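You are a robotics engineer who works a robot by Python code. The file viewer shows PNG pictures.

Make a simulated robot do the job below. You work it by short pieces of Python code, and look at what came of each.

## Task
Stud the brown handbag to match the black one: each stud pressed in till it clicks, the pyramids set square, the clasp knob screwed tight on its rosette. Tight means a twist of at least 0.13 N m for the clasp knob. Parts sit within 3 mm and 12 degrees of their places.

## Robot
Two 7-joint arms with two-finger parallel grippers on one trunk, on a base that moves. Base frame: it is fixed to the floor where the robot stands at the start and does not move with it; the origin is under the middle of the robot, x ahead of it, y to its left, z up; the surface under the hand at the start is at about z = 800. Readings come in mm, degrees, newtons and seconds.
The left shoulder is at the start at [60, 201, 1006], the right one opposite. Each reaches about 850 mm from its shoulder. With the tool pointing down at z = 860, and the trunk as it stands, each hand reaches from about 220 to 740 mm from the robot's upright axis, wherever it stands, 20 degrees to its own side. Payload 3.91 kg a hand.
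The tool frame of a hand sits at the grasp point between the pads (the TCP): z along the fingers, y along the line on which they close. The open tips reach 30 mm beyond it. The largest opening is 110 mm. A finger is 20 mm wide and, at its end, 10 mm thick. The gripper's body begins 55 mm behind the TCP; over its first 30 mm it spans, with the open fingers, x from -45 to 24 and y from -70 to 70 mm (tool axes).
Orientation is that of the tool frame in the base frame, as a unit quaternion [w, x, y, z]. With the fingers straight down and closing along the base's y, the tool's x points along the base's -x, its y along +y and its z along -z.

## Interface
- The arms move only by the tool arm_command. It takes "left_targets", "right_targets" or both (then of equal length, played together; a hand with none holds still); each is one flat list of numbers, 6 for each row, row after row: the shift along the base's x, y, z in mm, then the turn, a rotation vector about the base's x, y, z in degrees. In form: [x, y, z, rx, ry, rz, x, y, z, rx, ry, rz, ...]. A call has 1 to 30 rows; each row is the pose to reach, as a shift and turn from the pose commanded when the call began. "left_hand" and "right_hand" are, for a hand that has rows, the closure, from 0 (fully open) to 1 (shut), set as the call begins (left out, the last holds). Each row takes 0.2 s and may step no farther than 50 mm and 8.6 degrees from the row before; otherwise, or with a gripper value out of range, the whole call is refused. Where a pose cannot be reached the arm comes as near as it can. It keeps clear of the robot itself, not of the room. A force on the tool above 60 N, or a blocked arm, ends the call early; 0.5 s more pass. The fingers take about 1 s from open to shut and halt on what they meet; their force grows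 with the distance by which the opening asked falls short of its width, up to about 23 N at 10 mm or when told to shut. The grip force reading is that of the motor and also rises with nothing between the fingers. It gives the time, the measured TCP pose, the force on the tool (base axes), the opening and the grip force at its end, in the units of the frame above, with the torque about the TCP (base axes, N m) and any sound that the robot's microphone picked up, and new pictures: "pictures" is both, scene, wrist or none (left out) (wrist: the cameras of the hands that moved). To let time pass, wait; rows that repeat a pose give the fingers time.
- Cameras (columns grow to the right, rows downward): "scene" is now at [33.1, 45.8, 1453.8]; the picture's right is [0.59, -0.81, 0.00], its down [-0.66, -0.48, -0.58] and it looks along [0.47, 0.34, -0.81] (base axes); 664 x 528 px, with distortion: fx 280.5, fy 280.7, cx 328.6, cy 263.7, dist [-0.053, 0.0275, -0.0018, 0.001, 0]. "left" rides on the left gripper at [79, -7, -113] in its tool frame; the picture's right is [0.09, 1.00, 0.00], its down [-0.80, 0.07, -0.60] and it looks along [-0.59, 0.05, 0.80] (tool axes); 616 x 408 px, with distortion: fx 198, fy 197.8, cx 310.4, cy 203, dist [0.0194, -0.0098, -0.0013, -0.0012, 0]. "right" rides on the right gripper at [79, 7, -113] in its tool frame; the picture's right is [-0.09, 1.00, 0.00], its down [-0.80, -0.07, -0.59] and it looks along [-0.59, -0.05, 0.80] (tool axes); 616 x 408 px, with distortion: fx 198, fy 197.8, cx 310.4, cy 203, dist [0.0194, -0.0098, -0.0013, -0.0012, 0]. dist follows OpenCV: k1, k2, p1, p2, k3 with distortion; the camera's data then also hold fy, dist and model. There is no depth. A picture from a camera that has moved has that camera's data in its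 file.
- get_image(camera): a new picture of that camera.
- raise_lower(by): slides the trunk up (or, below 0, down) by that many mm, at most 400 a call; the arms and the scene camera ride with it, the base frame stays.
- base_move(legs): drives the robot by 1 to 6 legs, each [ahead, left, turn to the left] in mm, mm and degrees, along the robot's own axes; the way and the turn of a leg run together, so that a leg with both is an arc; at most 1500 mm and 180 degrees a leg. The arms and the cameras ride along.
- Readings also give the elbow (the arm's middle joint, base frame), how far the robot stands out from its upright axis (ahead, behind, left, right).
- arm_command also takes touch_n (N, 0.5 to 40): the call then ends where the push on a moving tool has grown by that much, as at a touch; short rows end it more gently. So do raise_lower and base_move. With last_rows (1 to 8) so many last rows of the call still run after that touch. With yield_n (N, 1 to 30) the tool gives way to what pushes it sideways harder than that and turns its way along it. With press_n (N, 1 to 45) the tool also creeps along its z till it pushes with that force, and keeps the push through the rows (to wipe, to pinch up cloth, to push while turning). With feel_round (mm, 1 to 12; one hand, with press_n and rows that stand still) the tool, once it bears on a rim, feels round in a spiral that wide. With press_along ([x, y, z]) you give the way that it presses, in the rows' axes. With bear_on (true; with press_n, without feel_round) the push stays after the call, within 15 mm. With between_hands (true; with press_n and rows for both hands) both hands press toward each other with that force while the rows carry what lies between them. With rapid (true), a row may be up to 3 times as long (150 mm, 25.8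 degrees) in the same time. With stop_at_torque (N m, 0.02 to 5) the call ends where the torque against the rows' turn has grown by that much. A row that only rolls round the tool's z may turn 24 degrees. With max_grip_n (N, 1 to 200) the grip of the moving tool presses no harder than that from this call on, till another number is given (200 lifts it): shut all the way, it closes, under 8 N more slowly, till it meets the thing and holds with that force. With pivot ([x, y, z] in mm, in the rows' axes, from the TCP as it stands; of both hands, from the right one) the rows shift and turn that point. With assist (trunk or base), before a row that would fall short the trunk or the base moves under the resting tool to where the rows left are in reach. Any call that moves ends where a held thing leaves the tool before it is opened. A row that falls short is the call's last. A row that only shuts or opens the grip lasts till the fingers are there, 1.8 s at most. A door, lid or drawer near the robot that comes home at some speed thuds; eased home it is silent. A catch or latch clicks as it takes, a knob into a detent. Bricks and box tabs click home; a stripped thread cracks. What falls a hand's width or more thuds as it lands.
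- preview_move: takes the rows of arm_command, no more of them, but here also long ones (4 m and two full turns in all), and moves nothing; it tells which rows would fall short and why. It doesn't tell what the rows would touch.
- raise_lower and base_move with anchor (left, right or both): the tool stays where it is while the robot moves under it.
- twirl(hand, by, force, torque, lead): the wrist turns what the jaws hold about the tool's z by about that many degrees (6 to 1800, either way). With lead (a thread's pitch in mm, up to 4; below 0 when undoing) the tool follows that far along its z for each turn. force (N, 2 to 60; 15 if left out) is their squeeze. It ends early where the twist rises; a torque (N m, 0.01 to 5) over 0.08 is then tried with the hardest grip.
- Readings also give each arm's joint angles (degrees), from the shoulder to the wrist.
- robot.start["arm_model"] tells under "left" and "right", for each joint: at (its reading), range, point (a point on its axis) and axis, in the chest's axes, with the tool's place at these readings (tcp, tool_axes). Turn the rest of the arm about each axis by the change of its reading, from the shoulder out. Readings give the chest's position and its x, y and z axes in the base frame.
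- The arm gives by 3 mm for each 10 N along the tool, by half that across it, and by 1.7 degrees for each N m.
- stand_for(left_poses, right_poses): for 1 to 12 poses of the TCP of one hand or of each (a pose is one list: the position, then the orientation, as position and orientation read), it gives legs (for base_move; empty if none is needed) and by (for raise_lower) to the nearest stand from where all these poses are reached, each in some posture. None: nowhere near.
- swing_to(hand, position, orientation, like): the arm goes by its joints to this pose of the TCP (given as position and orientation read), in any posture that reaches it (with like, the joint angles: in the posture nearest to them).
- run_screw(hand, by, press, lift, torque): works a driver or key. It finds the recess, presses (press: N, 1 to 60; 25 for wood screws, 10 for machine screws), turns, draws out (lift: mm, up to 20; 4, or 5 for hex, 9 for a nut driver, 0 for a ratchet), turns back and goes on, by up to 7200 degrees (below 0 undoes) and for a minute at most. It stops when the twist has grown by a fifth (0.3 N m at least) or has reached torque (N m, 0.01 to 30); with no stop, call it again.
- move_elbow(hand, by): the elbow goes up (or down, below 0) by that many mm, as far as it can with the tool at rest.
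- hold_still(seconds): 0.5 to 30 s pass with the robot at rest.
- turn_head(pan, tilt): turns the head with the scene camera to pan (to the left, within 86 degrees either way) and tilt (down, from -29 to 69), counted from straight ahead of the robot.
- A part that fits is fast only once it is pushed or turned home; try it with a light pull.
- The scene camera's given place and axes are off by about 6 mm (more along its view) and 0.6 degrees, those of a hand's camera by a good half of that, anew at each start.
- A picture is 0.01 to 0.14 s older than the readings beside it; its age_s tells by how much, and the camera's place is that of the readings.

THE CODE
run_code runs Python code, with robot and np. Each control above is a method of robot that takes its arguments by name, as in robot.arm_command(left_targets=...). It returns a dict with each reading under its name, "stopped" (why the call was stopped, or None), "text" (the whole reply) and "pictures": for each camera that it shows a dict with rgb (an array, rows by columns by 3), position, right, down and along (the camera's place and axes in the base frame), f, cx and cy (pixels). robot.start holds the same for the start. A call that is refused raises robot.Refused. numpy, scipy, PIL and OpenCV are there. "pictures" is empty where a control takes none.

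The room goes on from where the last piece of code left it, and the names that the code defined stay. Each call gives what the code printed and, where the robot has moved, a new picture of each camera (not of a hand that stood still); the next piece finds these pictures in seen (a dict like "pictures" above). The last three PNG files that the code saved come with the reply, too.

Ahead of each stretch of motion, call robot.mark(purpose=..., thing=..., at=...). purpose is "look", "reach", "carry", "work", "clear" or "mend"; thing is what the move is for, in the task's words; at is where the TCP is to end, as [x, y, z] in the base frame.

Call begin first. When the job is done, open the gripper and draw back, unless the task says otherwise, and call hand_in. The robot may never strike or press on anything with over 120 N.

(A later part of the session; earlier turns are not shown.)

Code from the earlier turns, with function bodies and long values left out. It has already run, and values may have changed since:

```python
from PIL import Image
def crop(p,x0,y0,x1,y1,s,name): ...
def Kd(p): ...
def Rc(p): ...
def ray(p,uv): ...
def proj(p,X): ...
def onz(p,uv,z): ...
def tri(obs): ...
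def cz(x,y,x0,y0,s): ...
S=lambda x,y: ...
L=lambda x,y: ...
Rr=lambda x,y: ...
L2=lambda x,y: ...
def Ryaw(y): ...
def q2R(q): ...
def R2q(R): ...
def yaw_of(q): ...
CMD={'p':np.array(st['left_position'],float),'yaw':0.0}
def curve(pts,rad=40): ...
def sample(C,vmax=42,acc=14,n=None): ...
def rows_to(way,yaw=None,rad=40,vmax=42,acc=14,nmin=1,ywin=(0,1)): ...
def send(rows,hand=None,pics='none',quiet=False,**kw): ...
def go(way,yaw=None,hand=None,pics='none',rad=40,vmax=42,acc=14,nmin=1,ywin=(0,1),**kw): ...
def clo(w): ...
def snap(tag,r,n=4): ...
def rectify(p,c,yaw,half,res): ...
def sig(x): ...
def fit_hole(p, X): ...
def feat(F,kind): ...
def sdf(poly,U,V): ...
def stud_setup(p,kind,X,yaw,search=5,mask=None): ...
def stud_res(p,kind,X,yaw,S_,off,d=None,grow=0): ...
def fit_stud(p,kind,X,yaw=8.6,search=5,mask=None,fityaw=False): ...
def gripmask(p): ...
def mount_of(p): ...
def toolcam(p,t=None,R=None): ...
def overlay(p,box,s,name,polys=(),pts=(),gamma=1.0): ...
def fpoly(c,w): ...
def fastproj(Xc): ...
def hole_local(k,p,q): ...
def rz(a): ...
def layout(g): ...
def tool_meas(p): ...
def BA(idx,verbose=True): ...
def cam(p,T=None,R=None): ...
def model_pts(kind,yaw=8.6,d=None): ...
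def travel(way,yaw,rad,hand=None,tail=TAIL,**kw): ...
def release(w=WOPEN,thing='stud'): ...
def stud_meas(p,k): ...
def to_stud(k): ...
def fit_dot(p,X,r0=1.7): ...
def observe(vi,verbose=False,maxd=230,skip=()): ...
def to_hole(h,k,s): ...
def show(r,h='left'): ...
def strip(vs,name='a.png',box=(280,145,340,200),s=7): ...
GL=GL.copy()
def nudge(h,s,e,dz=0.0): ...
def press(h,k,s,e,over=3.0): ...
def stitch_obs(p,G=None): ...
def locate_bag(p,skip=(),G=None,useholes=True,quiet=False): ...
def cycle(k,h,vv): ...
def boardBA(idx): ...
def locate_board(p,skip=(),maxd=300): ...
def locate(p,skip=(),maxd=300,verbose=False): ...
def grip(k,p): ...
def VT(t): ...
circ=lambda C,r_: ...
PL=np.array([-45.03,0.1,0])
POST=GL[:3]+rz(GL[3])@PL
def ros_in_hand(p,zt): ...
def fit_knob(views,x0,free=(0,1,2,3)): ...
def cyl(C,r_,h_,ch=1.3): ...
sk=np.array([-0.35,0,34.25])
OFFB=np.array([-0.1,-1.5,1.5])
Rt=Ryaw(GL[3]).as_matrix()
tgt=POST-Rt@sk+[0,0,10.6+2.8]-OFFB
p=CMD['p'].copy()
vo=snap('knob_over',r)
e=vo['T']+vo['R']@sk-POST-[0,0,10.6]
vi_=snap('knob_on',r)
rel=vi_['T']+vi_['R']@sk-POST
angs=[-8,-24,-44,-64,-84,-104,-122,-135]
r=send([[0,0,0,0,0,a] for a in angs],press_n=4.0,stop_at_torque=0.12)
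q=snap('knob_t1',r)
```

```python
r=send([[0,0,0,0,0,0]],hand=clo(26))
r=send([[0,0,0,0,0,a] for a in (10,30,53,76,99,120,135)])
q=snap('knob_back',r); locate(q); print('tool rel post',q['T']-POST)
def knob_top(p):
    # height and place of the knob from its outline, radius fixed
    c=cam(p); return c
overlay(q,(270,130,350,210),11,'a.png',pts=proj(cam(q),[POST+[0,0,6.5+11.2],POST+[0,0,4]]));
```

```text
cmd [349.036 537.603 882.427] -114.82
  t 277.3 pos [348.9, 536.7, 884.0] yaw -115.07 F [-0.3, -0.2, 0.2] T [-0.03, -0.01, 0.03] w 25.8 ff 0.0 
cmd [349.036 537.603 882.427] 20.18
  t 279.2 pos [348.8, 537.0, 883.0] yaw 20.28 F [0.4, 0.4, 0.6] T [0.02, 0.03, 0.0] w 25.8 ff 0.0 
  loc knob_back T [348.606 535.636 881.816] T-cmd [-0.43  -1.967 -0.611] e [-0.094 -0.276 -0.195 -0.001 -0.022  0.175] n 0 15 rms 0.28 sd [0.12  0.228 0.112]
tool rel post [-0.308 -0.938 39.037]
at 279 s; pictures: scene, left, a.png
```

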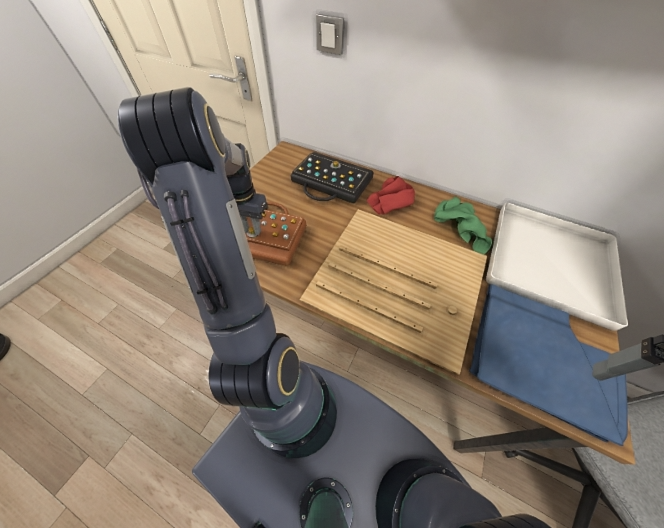

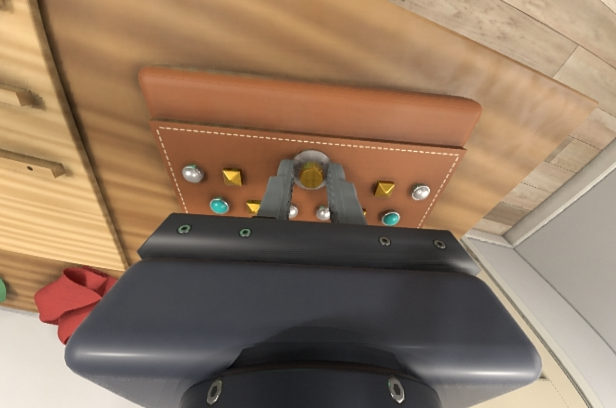

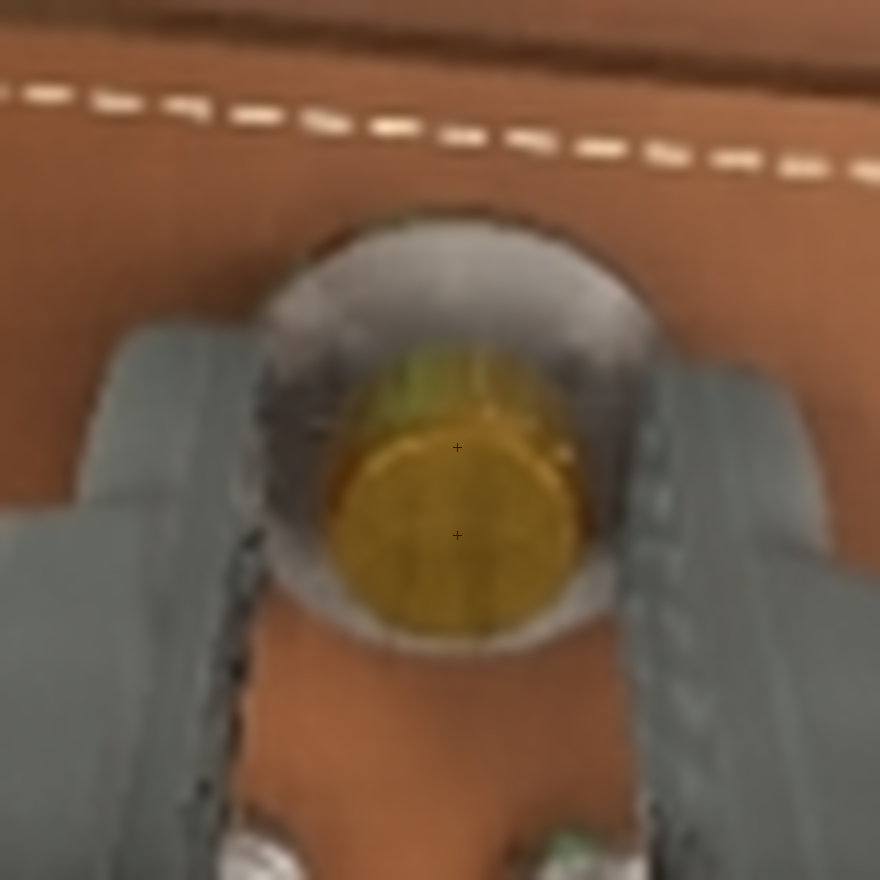

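```python
CMD['p'][2]=q['T'][2]-1.0
r=send([[0.25,0.75,0.7,0,0,0]])
r=robot.twirl(hand='left',by=720,force=15,lead=1.0)
print(r['text'])
q=snap('knob_tw1',r); locate(q); print('tool rel post',q['T']-POST)
overlay(q,(270,130,350,210),11,'a.png',pts=proj(cam(q),[POST+[0,0,4.5+11.2],POST+[0,0,4]]));
```

```text
cmd [349.286 538.353 881.516] 20.18
  t 279.6 pos [349.7, 538.8, 883.4] yaw 20.15 F [-0.2, -0.3, 0.3] T [-0.01, 0.01, -0.01] w 25.8 ff 0.0 
time: 324.9
left_position: [348.1, 537.2, 883.4]
left_orientation: [-0.006, -0.175, 0.984, -0.002]
left_wrist_force: [-0.3, 0.0, 1.0]
left_mean force: [-0.14, -0.08, -0.12]
left_torque: [0.03, 0.0, -0.02]
left_width: 28.1
left_finger_force: 0.0
left_joint angles: [29.4, 22.1, -20.5, 92.0, -7.6, 52.9, -23.4]
left_elbow: [168.2, 366.5, 1279.2]
right_position: [308.2, -251.8, 1117.2]
right_orientation: [-0.001, 0.0, 1.0, -0.001]
right_wrist_force: [-0.6, -0.5, -0.3]
right_mean force: [-0.03, 0.0, 0.02]
right_torque: [-0.04, 0.0, 0.0]
right_width: 110.0
right_finger_force: 0.1
right_joint angles: [-39.0, -10.3, -20.9, 102.8, -22.7, 93.3, 18.5]
right_elbow: [12.4, -351.7, 1303.6]
trunk travel left (down, up): [-450.0, 140.0]
robot x, y, heading: [-4.3, 4.6, 0.3]
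stands out: [407.0, 287.0, 599.0, 424.0]
chest position: [1.1, 0.4, 1006.2]
chest axes: [[1.0, 0.0, -0.0011], [0.0, 1.0, -0.0005], [0.0011, 0.0005, 1.0]]
head pan, tilt: [35.9, 54.4]
fingers rolled: 720.0
strokes: 6
  loc knob_tw1 T [348.504 535.97  882.411] T-cmd [-0.781 -2.383  0.896] e [-0.081 -0.966 -0.24  -0.021 -0.02   0.445] n 0 15 rms 0.25 sd [0.121 0.231 0.112]
tool rel post [-0.41  -0.604 39.633]
at 325 s; pictures: scene, a.png
```

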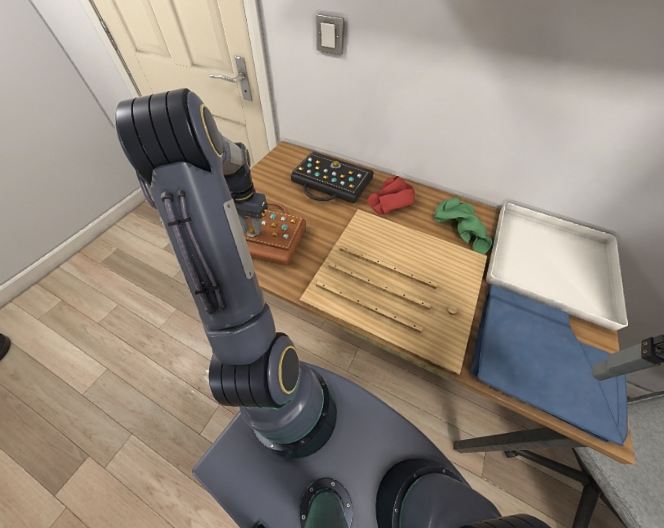

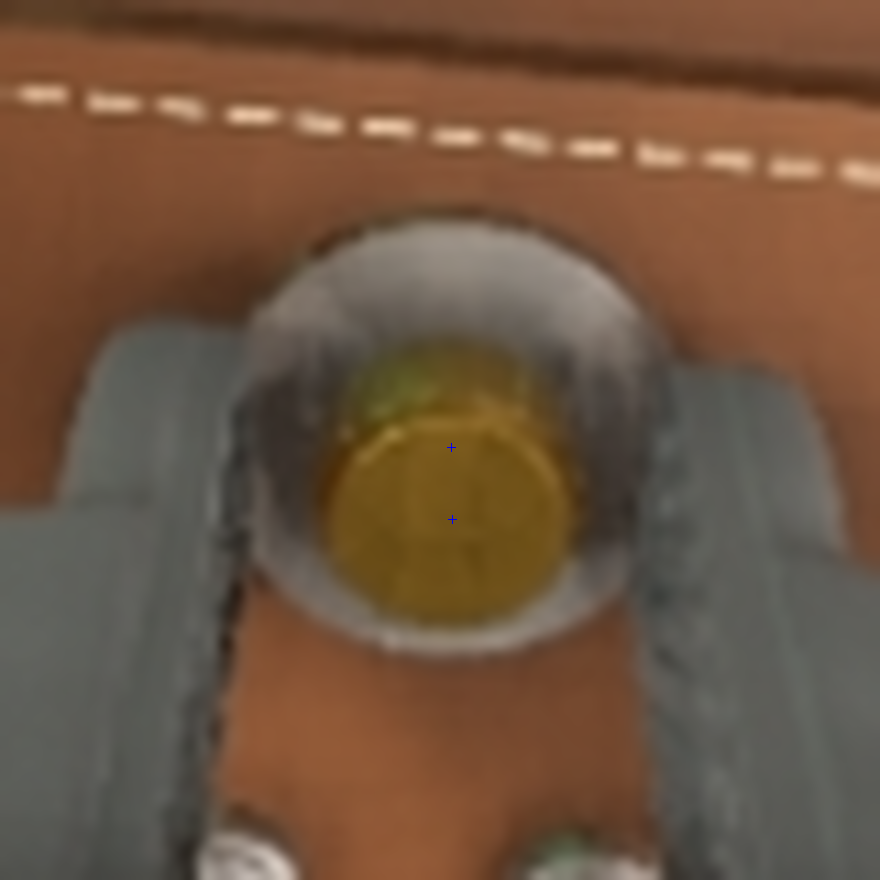

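```python
r=robot.twirl(hand='left',by=600,force=15,lead=0.9)
print(r['text'])
q=snap('knob_tw2',r); locate(q); print('tool rel post',q['T']-POST)
overlay(q,(270,130,350,210),11,'a.png',pts=proj(cam(q),[POST+[0,0,4+11.2],POST+[0,0,4]]));
```

```text
time: 366.7
left_position: [349.3, 537.9, 881.7]
left_orientation: [-0.004, -0.171, 0.985, -0.004]
left_wrist_force: [0.5, 0.6, -0.4]
left_mean force: [-0.08, 0.29, 0.01]
left_torque: [0.01, 0.01, 0.0]
left_width: 28.0
left_finger_force: 0.1
left_joint angles: [30.3, 22.3, -19.4, 91.9, -7.6, 52.9, -23.8]
left_elbow: [170.8, 369.4, 1279.9]
right_position: [308.2, -251.8, 1117.2]
right_orientation: [-0.001, 0.0, 1.0, -0.001]
right_wrist_force: [-0.2, -0.1, 0.3]
right_mean force: [-0.11, -0.07, -0.18]
right_torque: [0.02, 0.02, 0.03]
right_width: 110.0
right_finger_force: 0.0
right_joint angles: [-39.0, -10.3, -20.9, 102.8, -22.7, 93.3, 18.5]
right_elbow: [12.4, -351.7, 1303.6]
trunk travel left (down, up): [-450.0, 140.0]
robot x, y, heading: [-4.3, 4.6, 0.3]
stands out: [407.0, 287.0, 599.0, 424.0]
chest position: [1.1, 0.4, 1006.2]
chest axes: [[1.0, 0.0, -0.0011], [0.0, 1.0, -0.0005], [0.0011, 0.0005, 1.0]]
head pan, tilt: [35.9, 54.4]
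fingers rolled: 600.0
strokes: 5
  loc knob_tw2 T [349.1   536.427 880.858] T-cmd [-0.186 -1.926 -0.658] e [-0.328 -0.402  0.104 -0.007 -0.023  0.353] n 0 15 rms 0.29 sd [0.119 0.228 0.111]
tool rel post [ 0.185 -0.146 38.08 ]
at 367 s; pictures: scene, a.png
```

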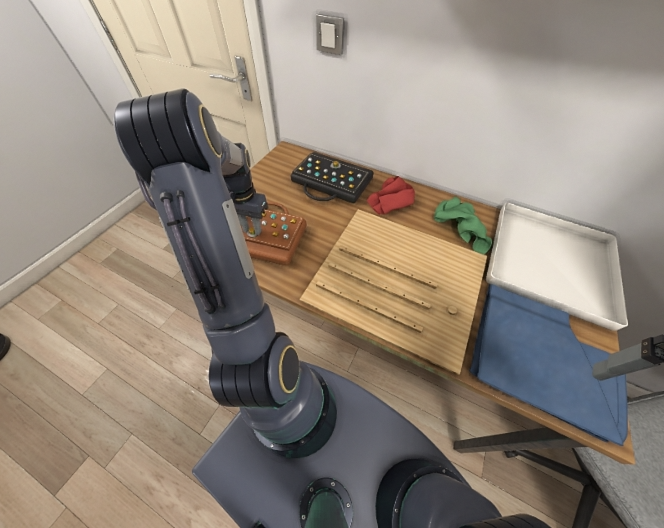

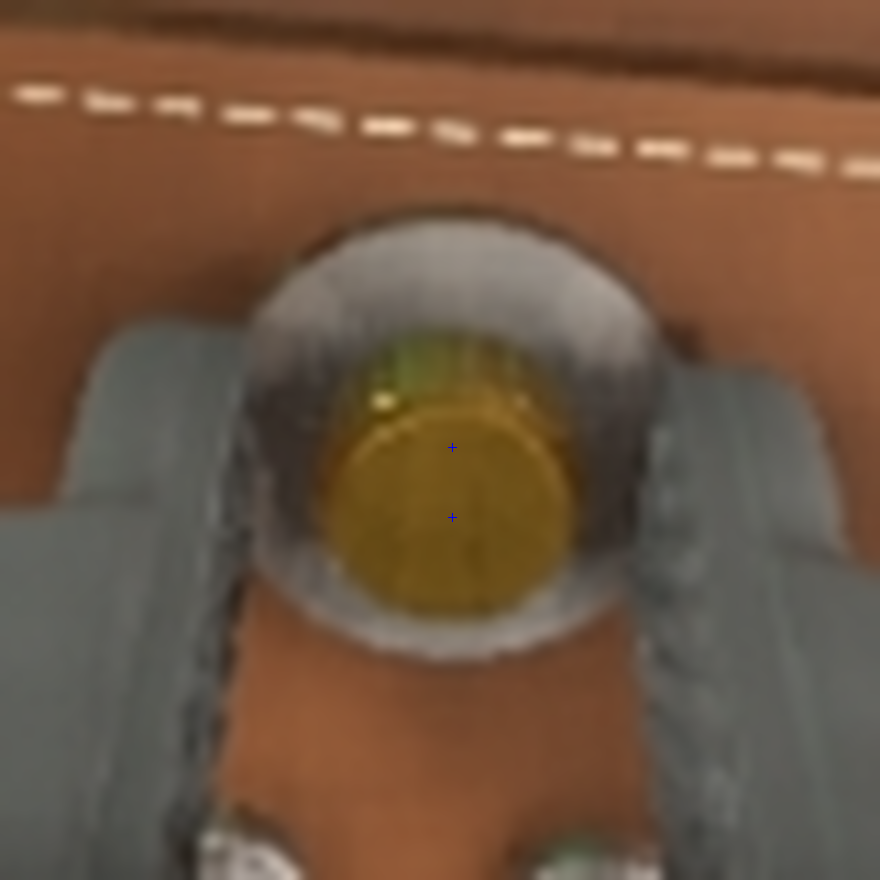

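```python
r=robot.twirl(hand='left',by=480,force=15,lead=0.8)
print('\n'.join(l for l in r['text'].split('\n') if not l.startswith(('right','chest','head','trunk','robot','stands'))))
q=snap('knob_tw3',r); locate(q); print('tool rel post',q['T']-POST)
overlay(q,(270,130,350,210),11,'a.png',pts=proj(cam(q),[POST+[0,0,4+11.2],POST+[0,0,4]]));
```

```text
time: 411.8
left_position: [348.6, 538.7, 881.5]
left_orientation: [-0.002, -0.642, 0.766, 0.0]
left_wrist_force: [-0.4, 0.5, -0.7]
left_mean force: [-0.13, 0.32, -0.32]
left_torque: [-0.01, -0.01, 0.0]
left_width: 29.4
left_finger_force: 0.0
left_joint angles: [21.5, 23.6, -31.6, 92.3, -1.1, 52.1, 31.4]
left_elbow: [183.8, 353.2, 1278.3]
fingers rolled: 480.0
strokes: 7
  loc knob_tw3 T [348.984 536.413 881.736] T-cmd [-0.302 -1.939  0.22 ] e [-0.549 -1.531  0.26  -0.059 -0.021  0.921] n 0 10 rms 0.38 sd [0.161 0.313 0.265]
tool rel post [ 0.07  -0.16  38.958]
at 412 s; pictures: scene, left, a.png
```

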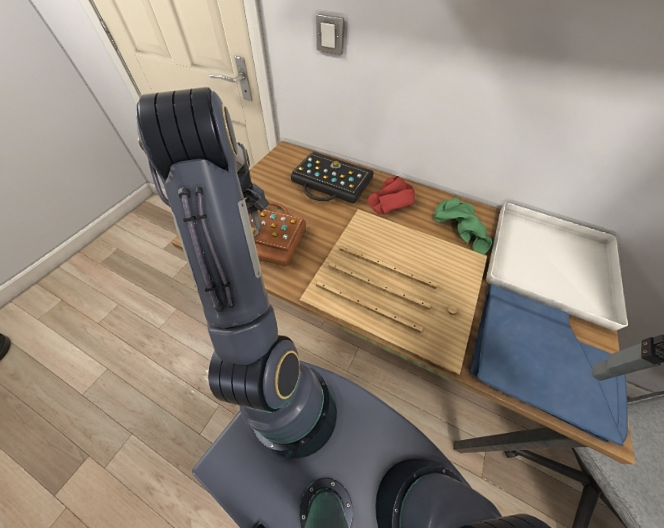

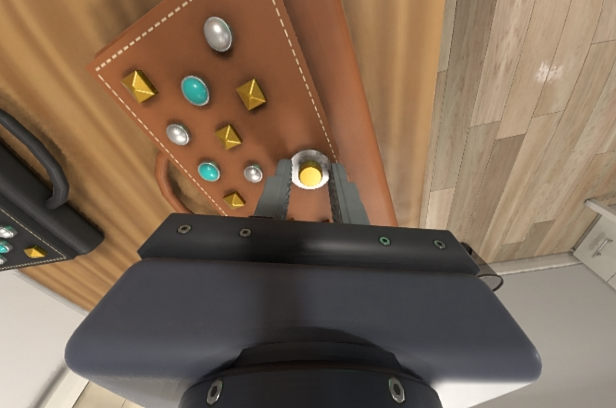

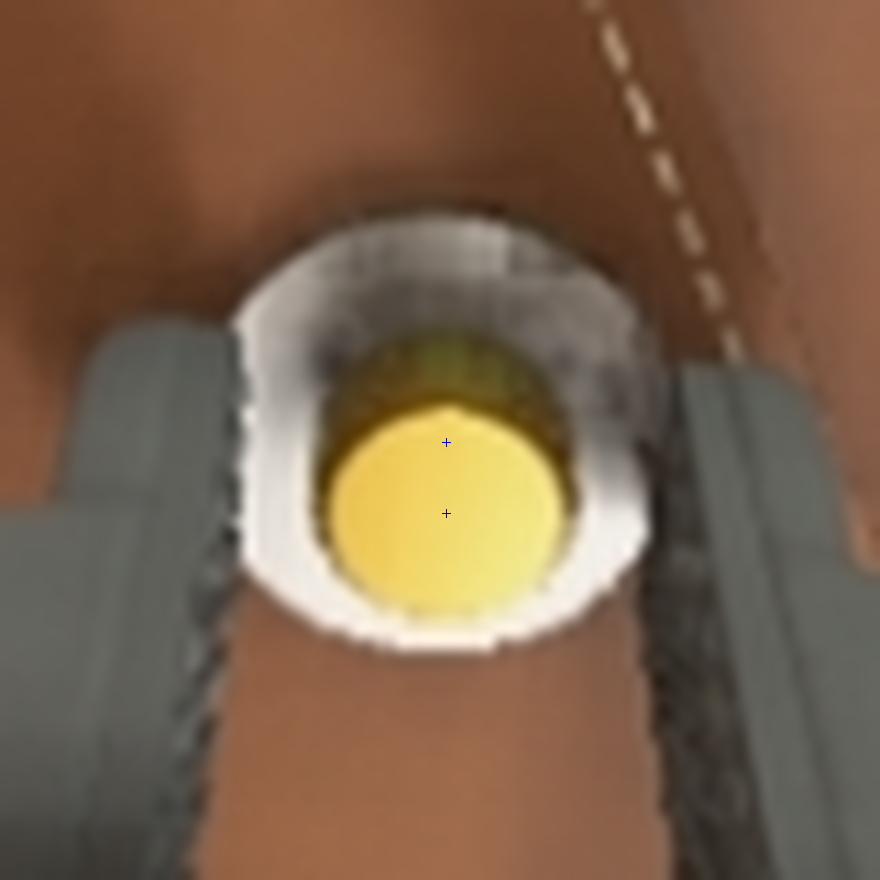

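```python
CMD['yaw']=yaw_of(r['left_orientation']); CMD['p']=q['T']-np.array([-0.2,-1.6,0.8]); print(CMD)
r=send([[0,0,0,0,0,0]],hand=1.0)
r=send([[0,0,0,0,0,-a] for a in np.arange(1,15.1,1.0)],stop_at_torque=0.15)
print('\n'.join(l for l in r['text'].split('\n') if not l.startswith(('right','chest','head','trunk','robot','stands'))))
q=snap('knob_feel',r); locate(q)
```

```text
{'p': array([349.184, 538.013, 880.936]), 'yaw': np.float64(79.93387396195502)}
cmd [349.184 538.013 880.936] 79.93
  t 412.8 pos [348.8, 538.5, 881.7] yaw 79.86 F [-0.5, 0.3, 0.1] T [0.01, -0.03, -0.03] w 17.8 ff 23.1 
cmd [349.184 538.013 880.936] 64.93
  t 413.7 pos [348.8, 538.3, 881.7] yaw 79.45 F [-0.2, 0.0, 0.0] T [0.01, -0.01, -0.01] w 18.4 ff 23.2 ['stopped in row 3 (left hand): the torque grew by the amount asked; the commanded pose is now the measured one']
time: 413.7
left_position: [348.8, 538.3, 881.7]
left_orientation: [-0.004, -0.639, 0.769, 0.002]
left_wrist_force: [-0.2, 0.0, 0.0]
left_torque: [0.01, -0.01, -0.01]
left_width: 18.4
left_finger_force: 23.2
left_joint angles: [21.4, 23.6, -31.6, 92.2, -1.3, 52.3, 31.1]
left_elbow: [183.8, 353.2, 1278.3]
left joints allow a turn about the tool's z of: [220.0, -190.0]
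stopped in row 3 (left hand): the torque grew by the amount asked; the commanded pose is now the measured one
  loc knob_feel T [349.211 535.953 881.932] T-cmd [ 0.027 -2.061  0.996] e [-0.432 -1.476  0.553 -0.051 -0.023  0.98 ] n 0 10 rms 0.43 sd [0.164 0.298 0.278]
at 414 s; pictures: scene, left
```

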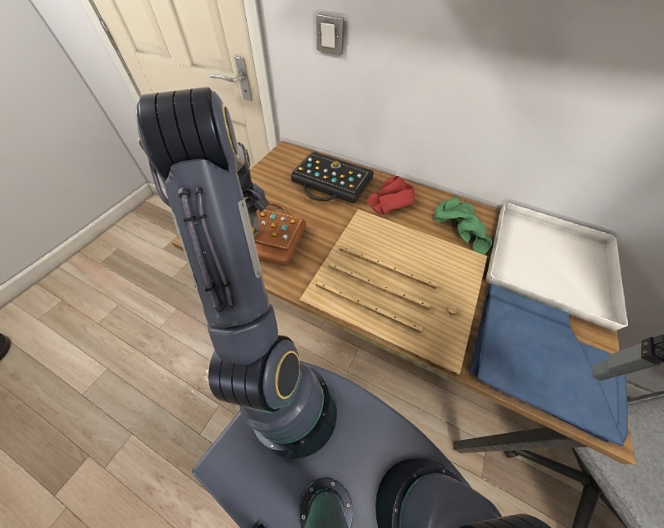

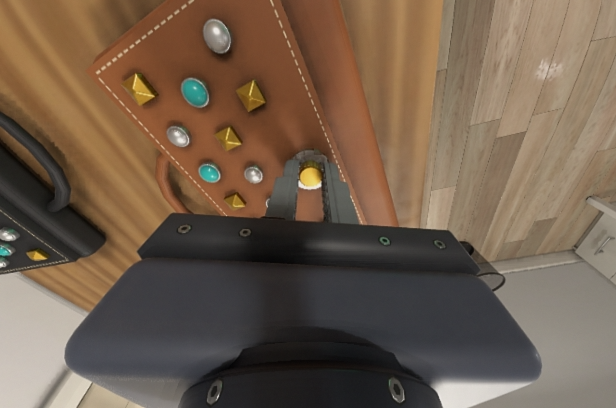

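```python
CMD['yaw']=yaw_of(r['left_orientation'])
def tz(n=2):
    a=[robot.hold_still(seconds=0.5) for i in range(n)]
    for x in a:
        if 'heard' in x['text']: print([l for l in x['text'].split('\n') if 'heard' in l])
    return [x['left_torque'][2] for x in a]
for i in range(5):
    r=send([[0,0,0,0,0,-0.5]]*2,quiet=True); show(r)
    t_=r['left_torque'][2]
    if t_>0.14:
        m=[t_]+tz(2); print('twist',m,np.mean(m))
        if np.mean(m)>0.17: break
```

```text
t 414.2 pos [348.8, 538.3, 881.7] yaw 79.38 F [-0.1, 0.2, -0.1] T [0.0, -0.04, 0.17] w 18.4 ff 22.9 
twist [0.17, 0.11, 0.08] 0.12000000000000001
  t 415.6 pos [348.8, 538.3, 881.7] yaw 78.96 F [0.0, 1.2, 0.4] T [-0.01, 0.01, 0.16] w 18.4 ff 23.3 
twist [0.16, 0.09, 0.04] 0.09666666666666666
  t 417.1 pos [348.8, 538.2, 881.6] yaw 78.71 F [-1.0, 0.6, 2.8] T [0.01, -0.02, 0.13] w 18.4 ff 23.2 
  t 418.0 pos [348.7, 538.2, 881.6] yaw 77.82 F [-0.4, -0.8, -0.4] T [-0.07, -0.02, 0.12] w 18.4 ff 22.9 
  t 418.4 pos [348.7, 538.3, 881.6] yaw 77.66 F [1.1, -0.4, -0.4] T [-0.01, -0.03, 0.14] w 18.4 ff 22.5
at 418 s; pictures: scene
```

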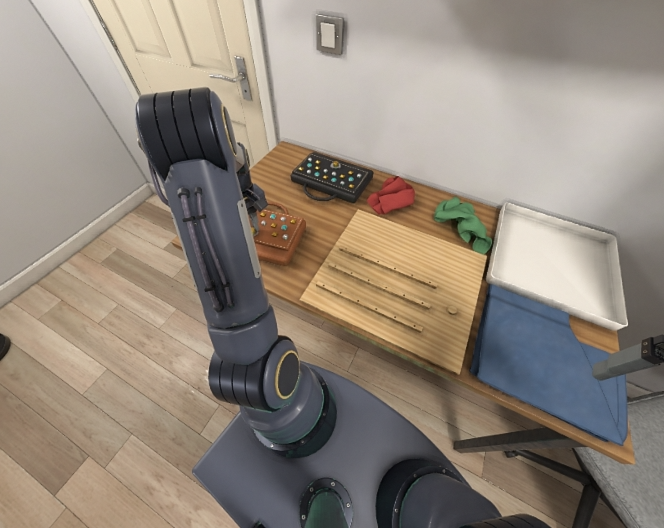

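```python
q0=q
q=snap('knob_feel2',r); q['T']=q0['T'].copy(); q['R']=rz(yaw_of(r['left_orientation'])-yaw_of(q0['q']))@q0['R']; locate(q)
ya=lambda R:np.degrees(np.arctan2(-R[0,1],R[1,1]))
print('tool yaw against the bag',ya(q0['R']),ya(q['R']),'readings',yaw_of(q0['q']),yaw_of(q['q']))
print('camera yaw',ya(tool_meas(q0)[1]),ya(tool_meas(q)[1]))
strip([q0,q],box=(280,145,340,200),s=10)
```

```text
loc knob_feel2 T [349.093 536.052 881.863] T-cmd [-0.091 -1.961  0.927] e [-0.267 -1.132 -0.137 -0.041  0.002  1.054] n 0 10 rms 0.45 sd [0.165 0.299 0.277]
tool yaw against the bag 80.4971216868857 78.64502329159687 readings 79.44888100327096 77.65927549669841
camera yaw 79.5171190794795 77.59157387617525
at 418 s; pictures: a.png
```

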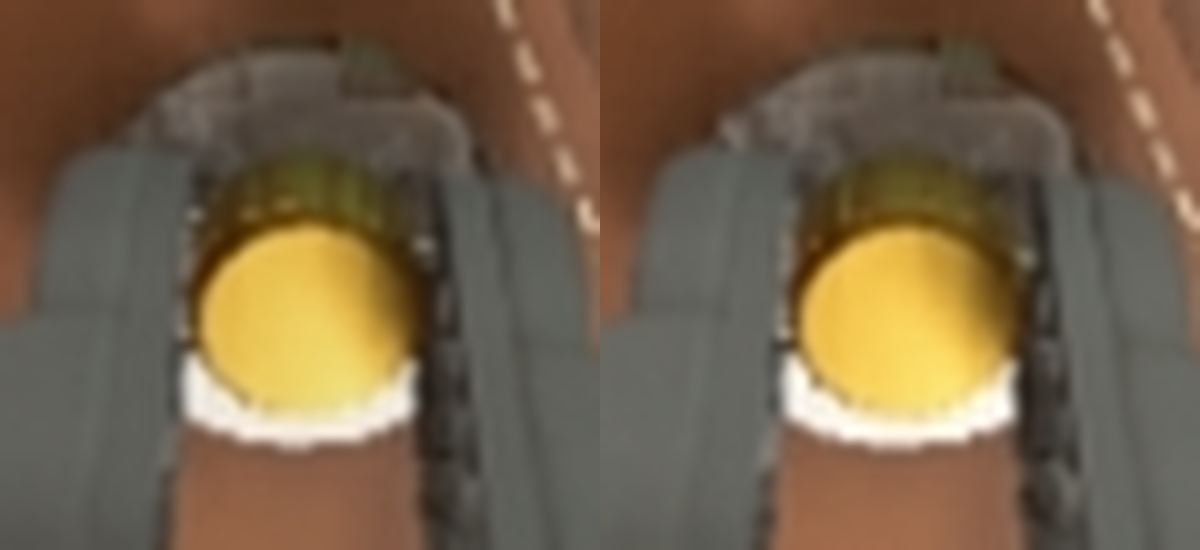

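```python
m=tz(2); print('rest twist',m)
y0=yaw_of(r['left_orientation'])
r=send([[0,0,0,0,0,-a] for a in np.arange(0.6,15.1,0.6)],stop_at_torque=float(round(0.21-max(0,np.mean(m)),3)))
print('turned',y0-yaw_of(r['left_orientation']))
if r['stopped']: CMD['yaw']=yaw_of(r['left_orientation'])
q2=snap('knob_feel3',r); q2['T']=q['T'].copy(); q2['R']=rz(yaw_of(r['left_orientation'])-yaw_of(q['q']))@q['R']; locate(q2)
strip([q,q2],box=(280,145,340,200),s=10)
```

```text
rest twist [0.06, 0.1]
cmd [349.184 538.013 880.936] 61.95
  t 424.7 pos [348.6, 538.4, 881.6] yaw 62.42 F [-2.3, 0.4, -0.7] T [0.02, 0.08, 0.01] w 17.9 ff 22.5 
turned 15.240859485039373
  loc knob_feel3 T [348.448 534.987 881.732] T-cmd [-0.736 -3.027  0.796] e [-0.154 -2.123  0.466 -0.029 -0.01   1.791] n 0 15 rms 0.18 sd [0.115 0.188 0.299]
at 425 s; pictures: scene, left, a.png
```

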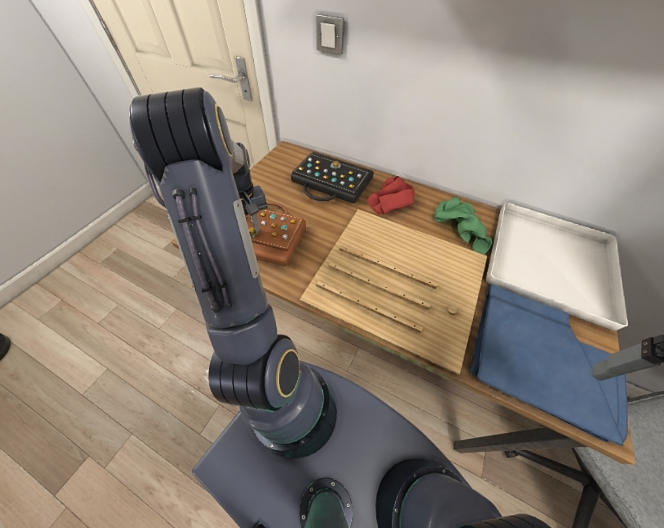

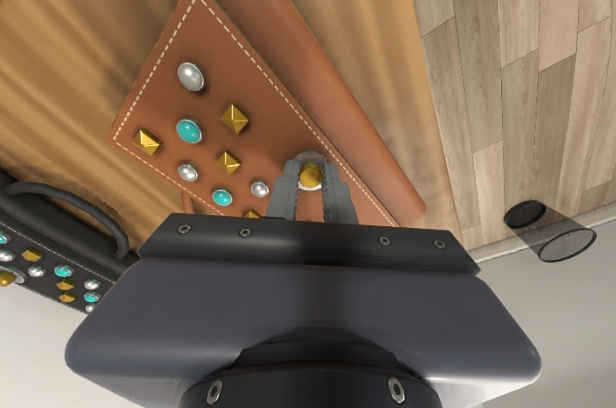

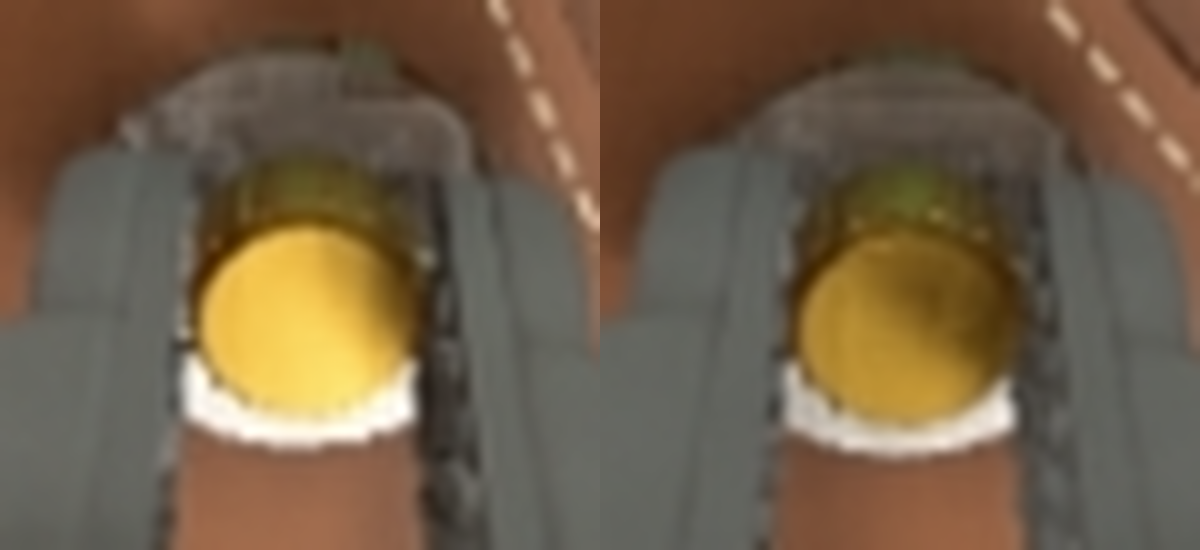

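```python
y0=yaw_of(r['left_orientation'])
r=send([[0,0,0,0,0,-a] for a in np.arange(0.6,16.3,0.6)],stop_at_torque=0.19)
print('turned',y0-yaw_of(r['left_orientation']))
if r['stopped']: CMD['yaw']=yaw_of(r['left_orientation'])
q3=snap('knob_feel4',r); q3['T']=q2['T'].copy(); q3['R']=rz(yaw_of(r['left_orientation'])-yaw_of(q2['q']))@q2['R']; locate(q3)
strip([q2,q3],box=(280,145,340,200),s=10)
```

```text
cmd [349.184 538.013 880.936] 45.75
  t 432.0 pos [348.6, 538.5, 881.5] yaw 46.67 F [0.2, 0.5, -0.4] T [0.07, -0.03, 0.03] w 17.0 ff 23.6 ['stopped in row 27 (left hand): the torque grew by the amount asked; the commanded pose is now the measured one']
turned 15.751995782169459
  loc knob_feel4 T [347.714 535.047 882.047] T-cmd [-1.47  -2.966  1.111] e [-1.103 -2.032  0.513 -0.038 -0.013  1.551] n 0 15 rms 0.15 sd [0.157 0.203 0.379]
at 432 s; pictures: scene, left, a.png
```

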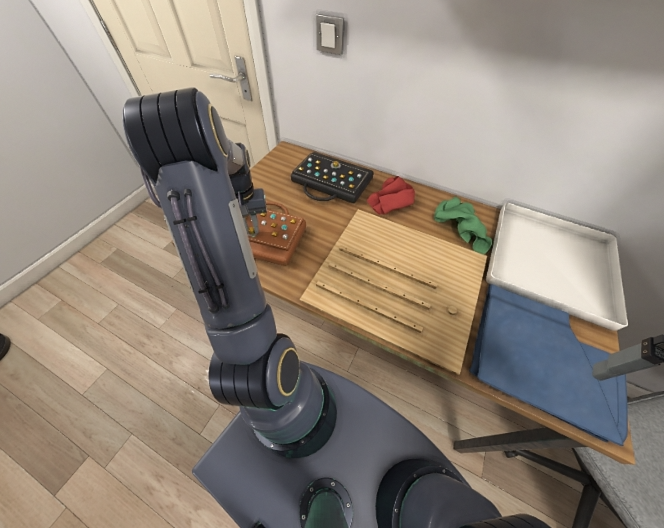

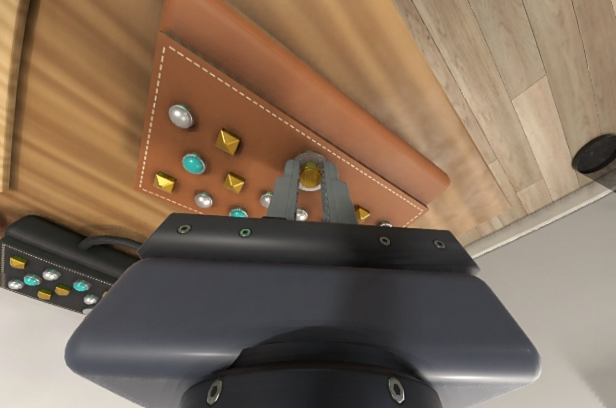

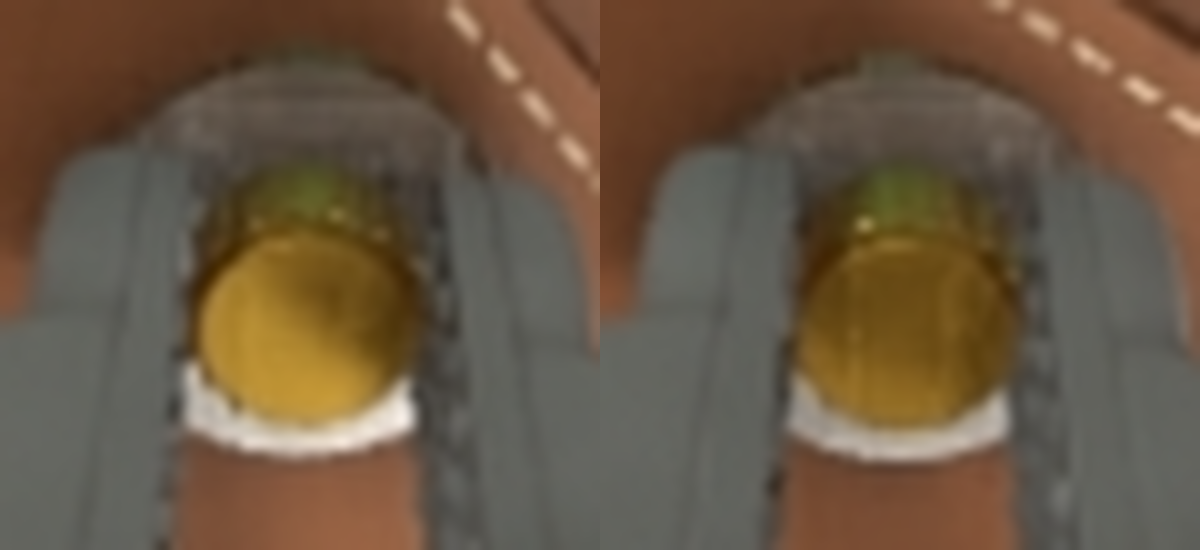

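```python
y0=yaw_of(r['left_orientation'])
r=send([[0,0,0,0,0,-0.3],[0,0,0,0,0,-0.6]])
print('turned',y0-yaw_of(r['left_orientation']),'twist',[r['left_torque'][2]]+tz(3))
```

```text
cmd [349.184 538.013 880.936] 46.07
  t 432.6 pos [348.6, 538.5, 881.5] yaw 46.67 F [-0.8, 0.5, 2.6] T [0.02, -0.02, 0.17] w 17.0 ff 23.2 
turned -0.0007222077541371164 twist [0.17, 0.16, 0.13, 0.04]
at 434 s; pictures: scene
```

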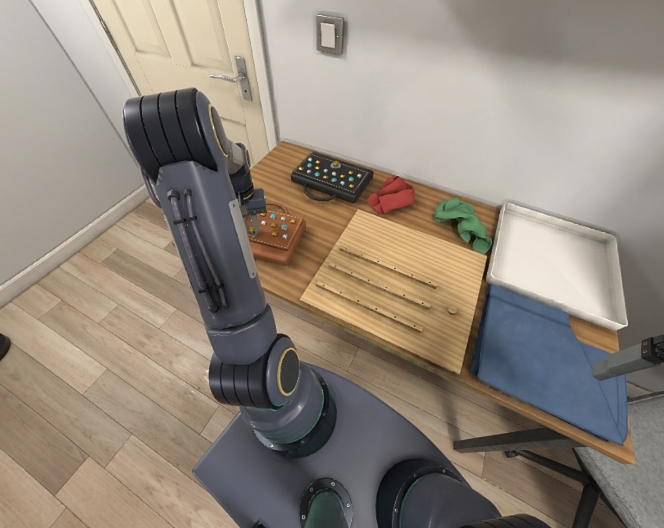

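```python
y0=yaw_of(r['left_orientation'])
r=send([[0,0,0,0,0,-a] for a in np.arange(0.5,5.1,0.5)],stop_at_torque=0.19)
print('turned',y0-yaw_of(r['left_orientation']))
if r['stopped']: CMD['yaw']=yaw_of(r['left_orientation'])
q4=snap('knob_feel5',r); q4['T']=q3['T'].copy(); q4['R']=rz(yaw_of(r['left_orientation'])-yaw_of(q3['q']))@q3['R']; locate(q4)
```

```text
cmd [349.184 538.013 880.936] 41.07
  t 438.4 pos [348.9, 539.0, 881.9] yaw 41.22 F [-0.9, -0.2, 0.3] T [-0.03, -0.04, 0.2] w 17.0 ff 23.2 
turned 5.449093634165358
  loc knob_feel5 T [347.596 535.432 881.768] T-cmd [-1.588 -2.581  0.833] e [-1.637 -2.396  0.527 -0.03   0.014  2.795] n 0 15 rms 0.22 sd [0.134 0.22  0.154]
at 438 s; pictures: scene, left
```

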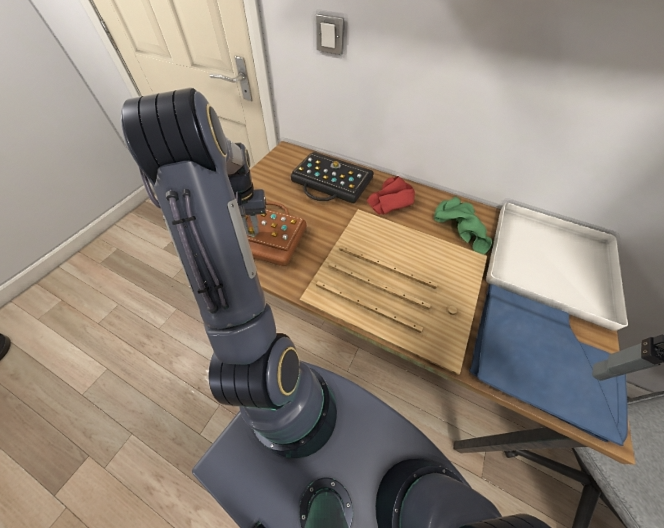

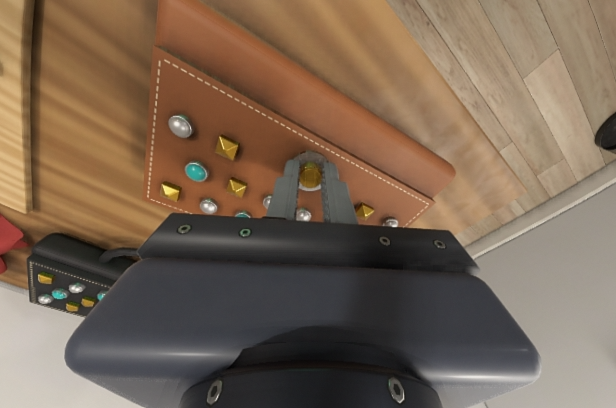

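```python
p=CMD['p'].copy()
robot.mark(purpose='clear',thing='clasp knob',at=[385,550,1010])
r=send([[0,0,0,0,0,0]],hand=clo(36))
r=go([[p[0],p[1],950],[385,552,1010]],yaw=18,hand=clo(70),rad=40,ywin=(0.15,1))
vf=snap('final',r,6)
# update the bag's pose, then check the pyramids
GLs=GL.copy(); GL[3]-=2.6; GL[:3]=POST+[1.5,2.2,0]-rz(GL[3])@PL; W=layout(GL)
locate(vf)
c=cam(vf); im,*_=rectify(c,GL[:3]+[0,0,4],GL[3],135,0.25); Image.fromarray(np.clip(im[200:820],0,255).astype(np.uint8)).save('a.png')
sc=dict(robot.get_image(camera='scene')['pictures']['scene']); sc['F']=np.mean([robot.get_image(camera='scene')['pictures']['scene']['rgb'] for i in range(8)],0)
overlay(sc,(195,140,390,275),6,'b.png');
```

```text
cmd [349.184 538.013 880.936] 41.07
  t 439.2 pos [349.2, 538.8, 882.1] yaw 41.22 F [0.0, -0.1, 0.1] T [-0.05, -0.04, 0.01] w 36.1 ff 0.0 
cmd [ 385.  552. 1010.] 18.0
  t 441.0 pos [384.9, 551.2, 1011.6] yaw 17.94 F [0.4, 0.5, -0.2] T [-0.01, -0.03, 0.01] w 70.1 ff 0.0 
  loc final T [ 384.935  551.084 1011.177] T-cmd [-0.065 -0.916  1.177] e [ 0.462  0.483  0.342 -0.03  -0.098  0.156] n 0 24 rms 0.56 sd [0.306 0.348 0.14 ]
at 441 s; pictures: scene, left, a.png, b.png
```

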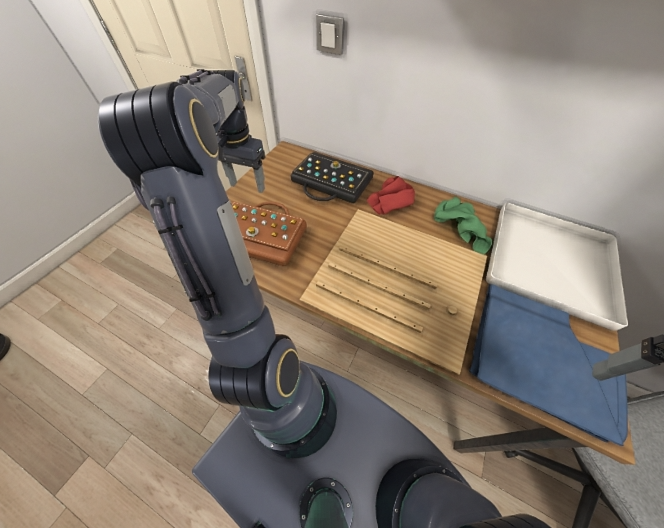

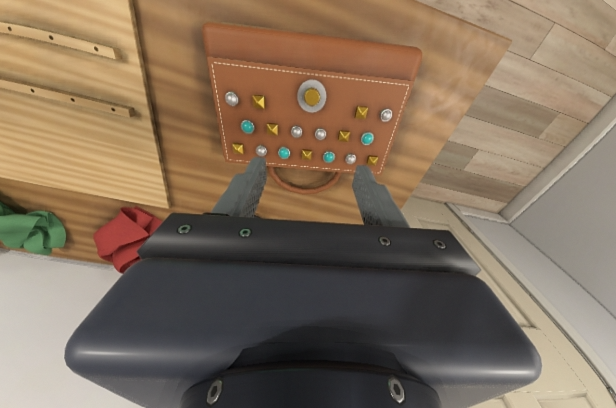

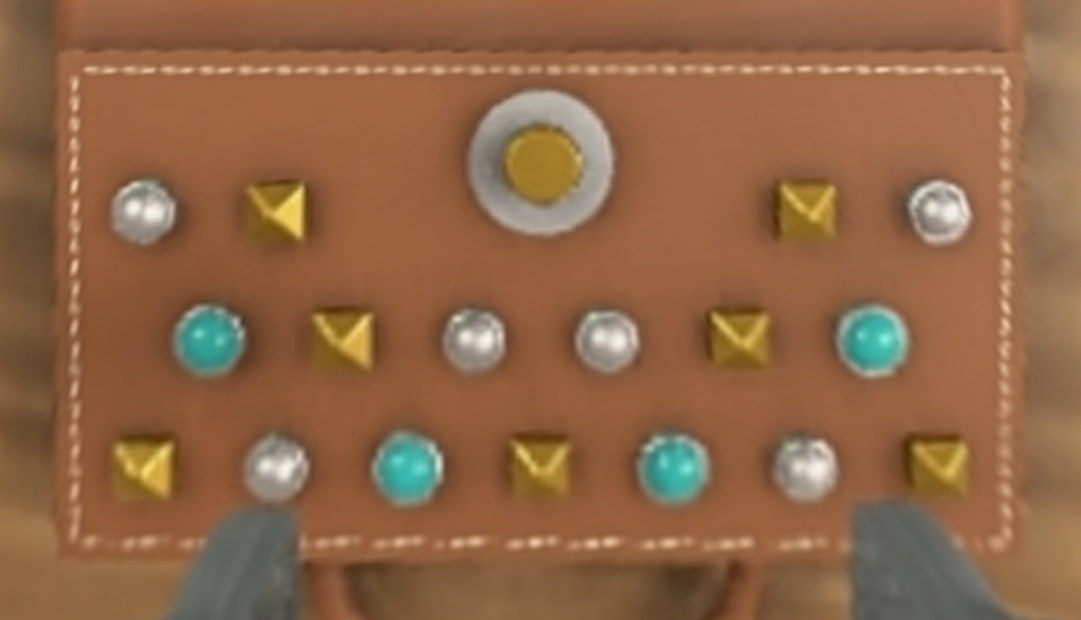

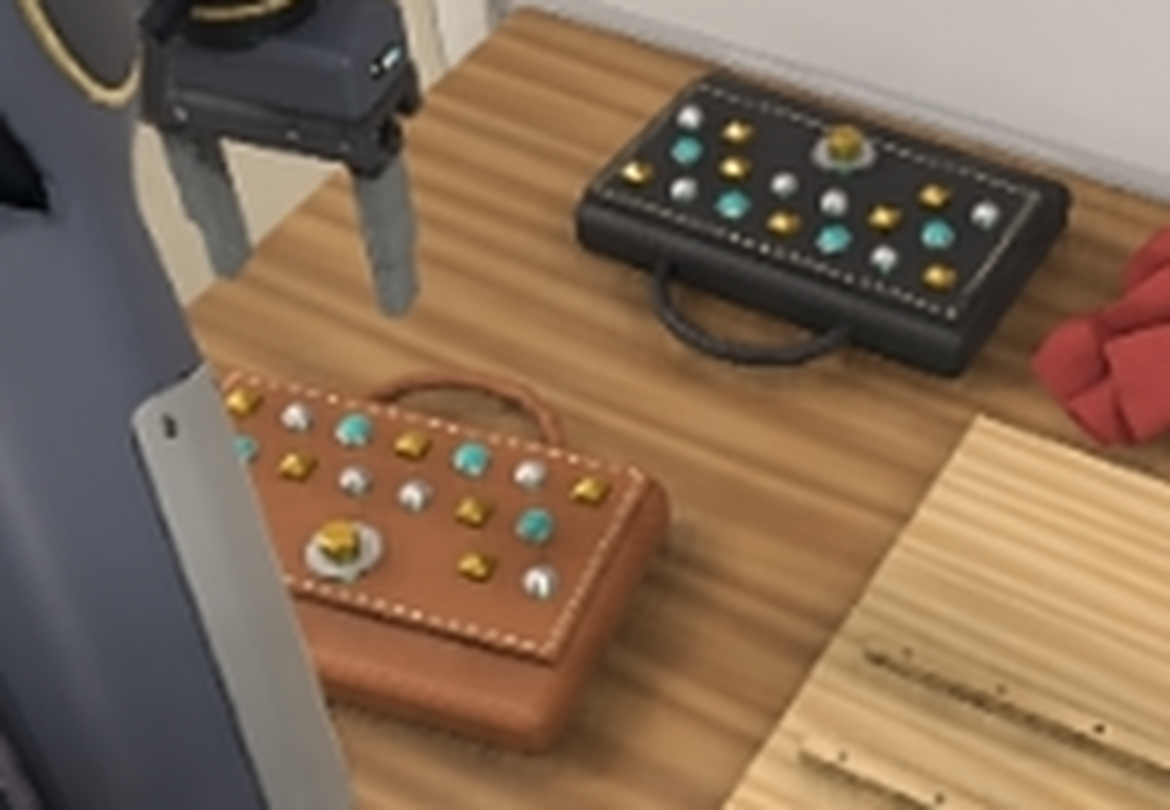

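Request:
hand_in()

```text
Handed in.
```

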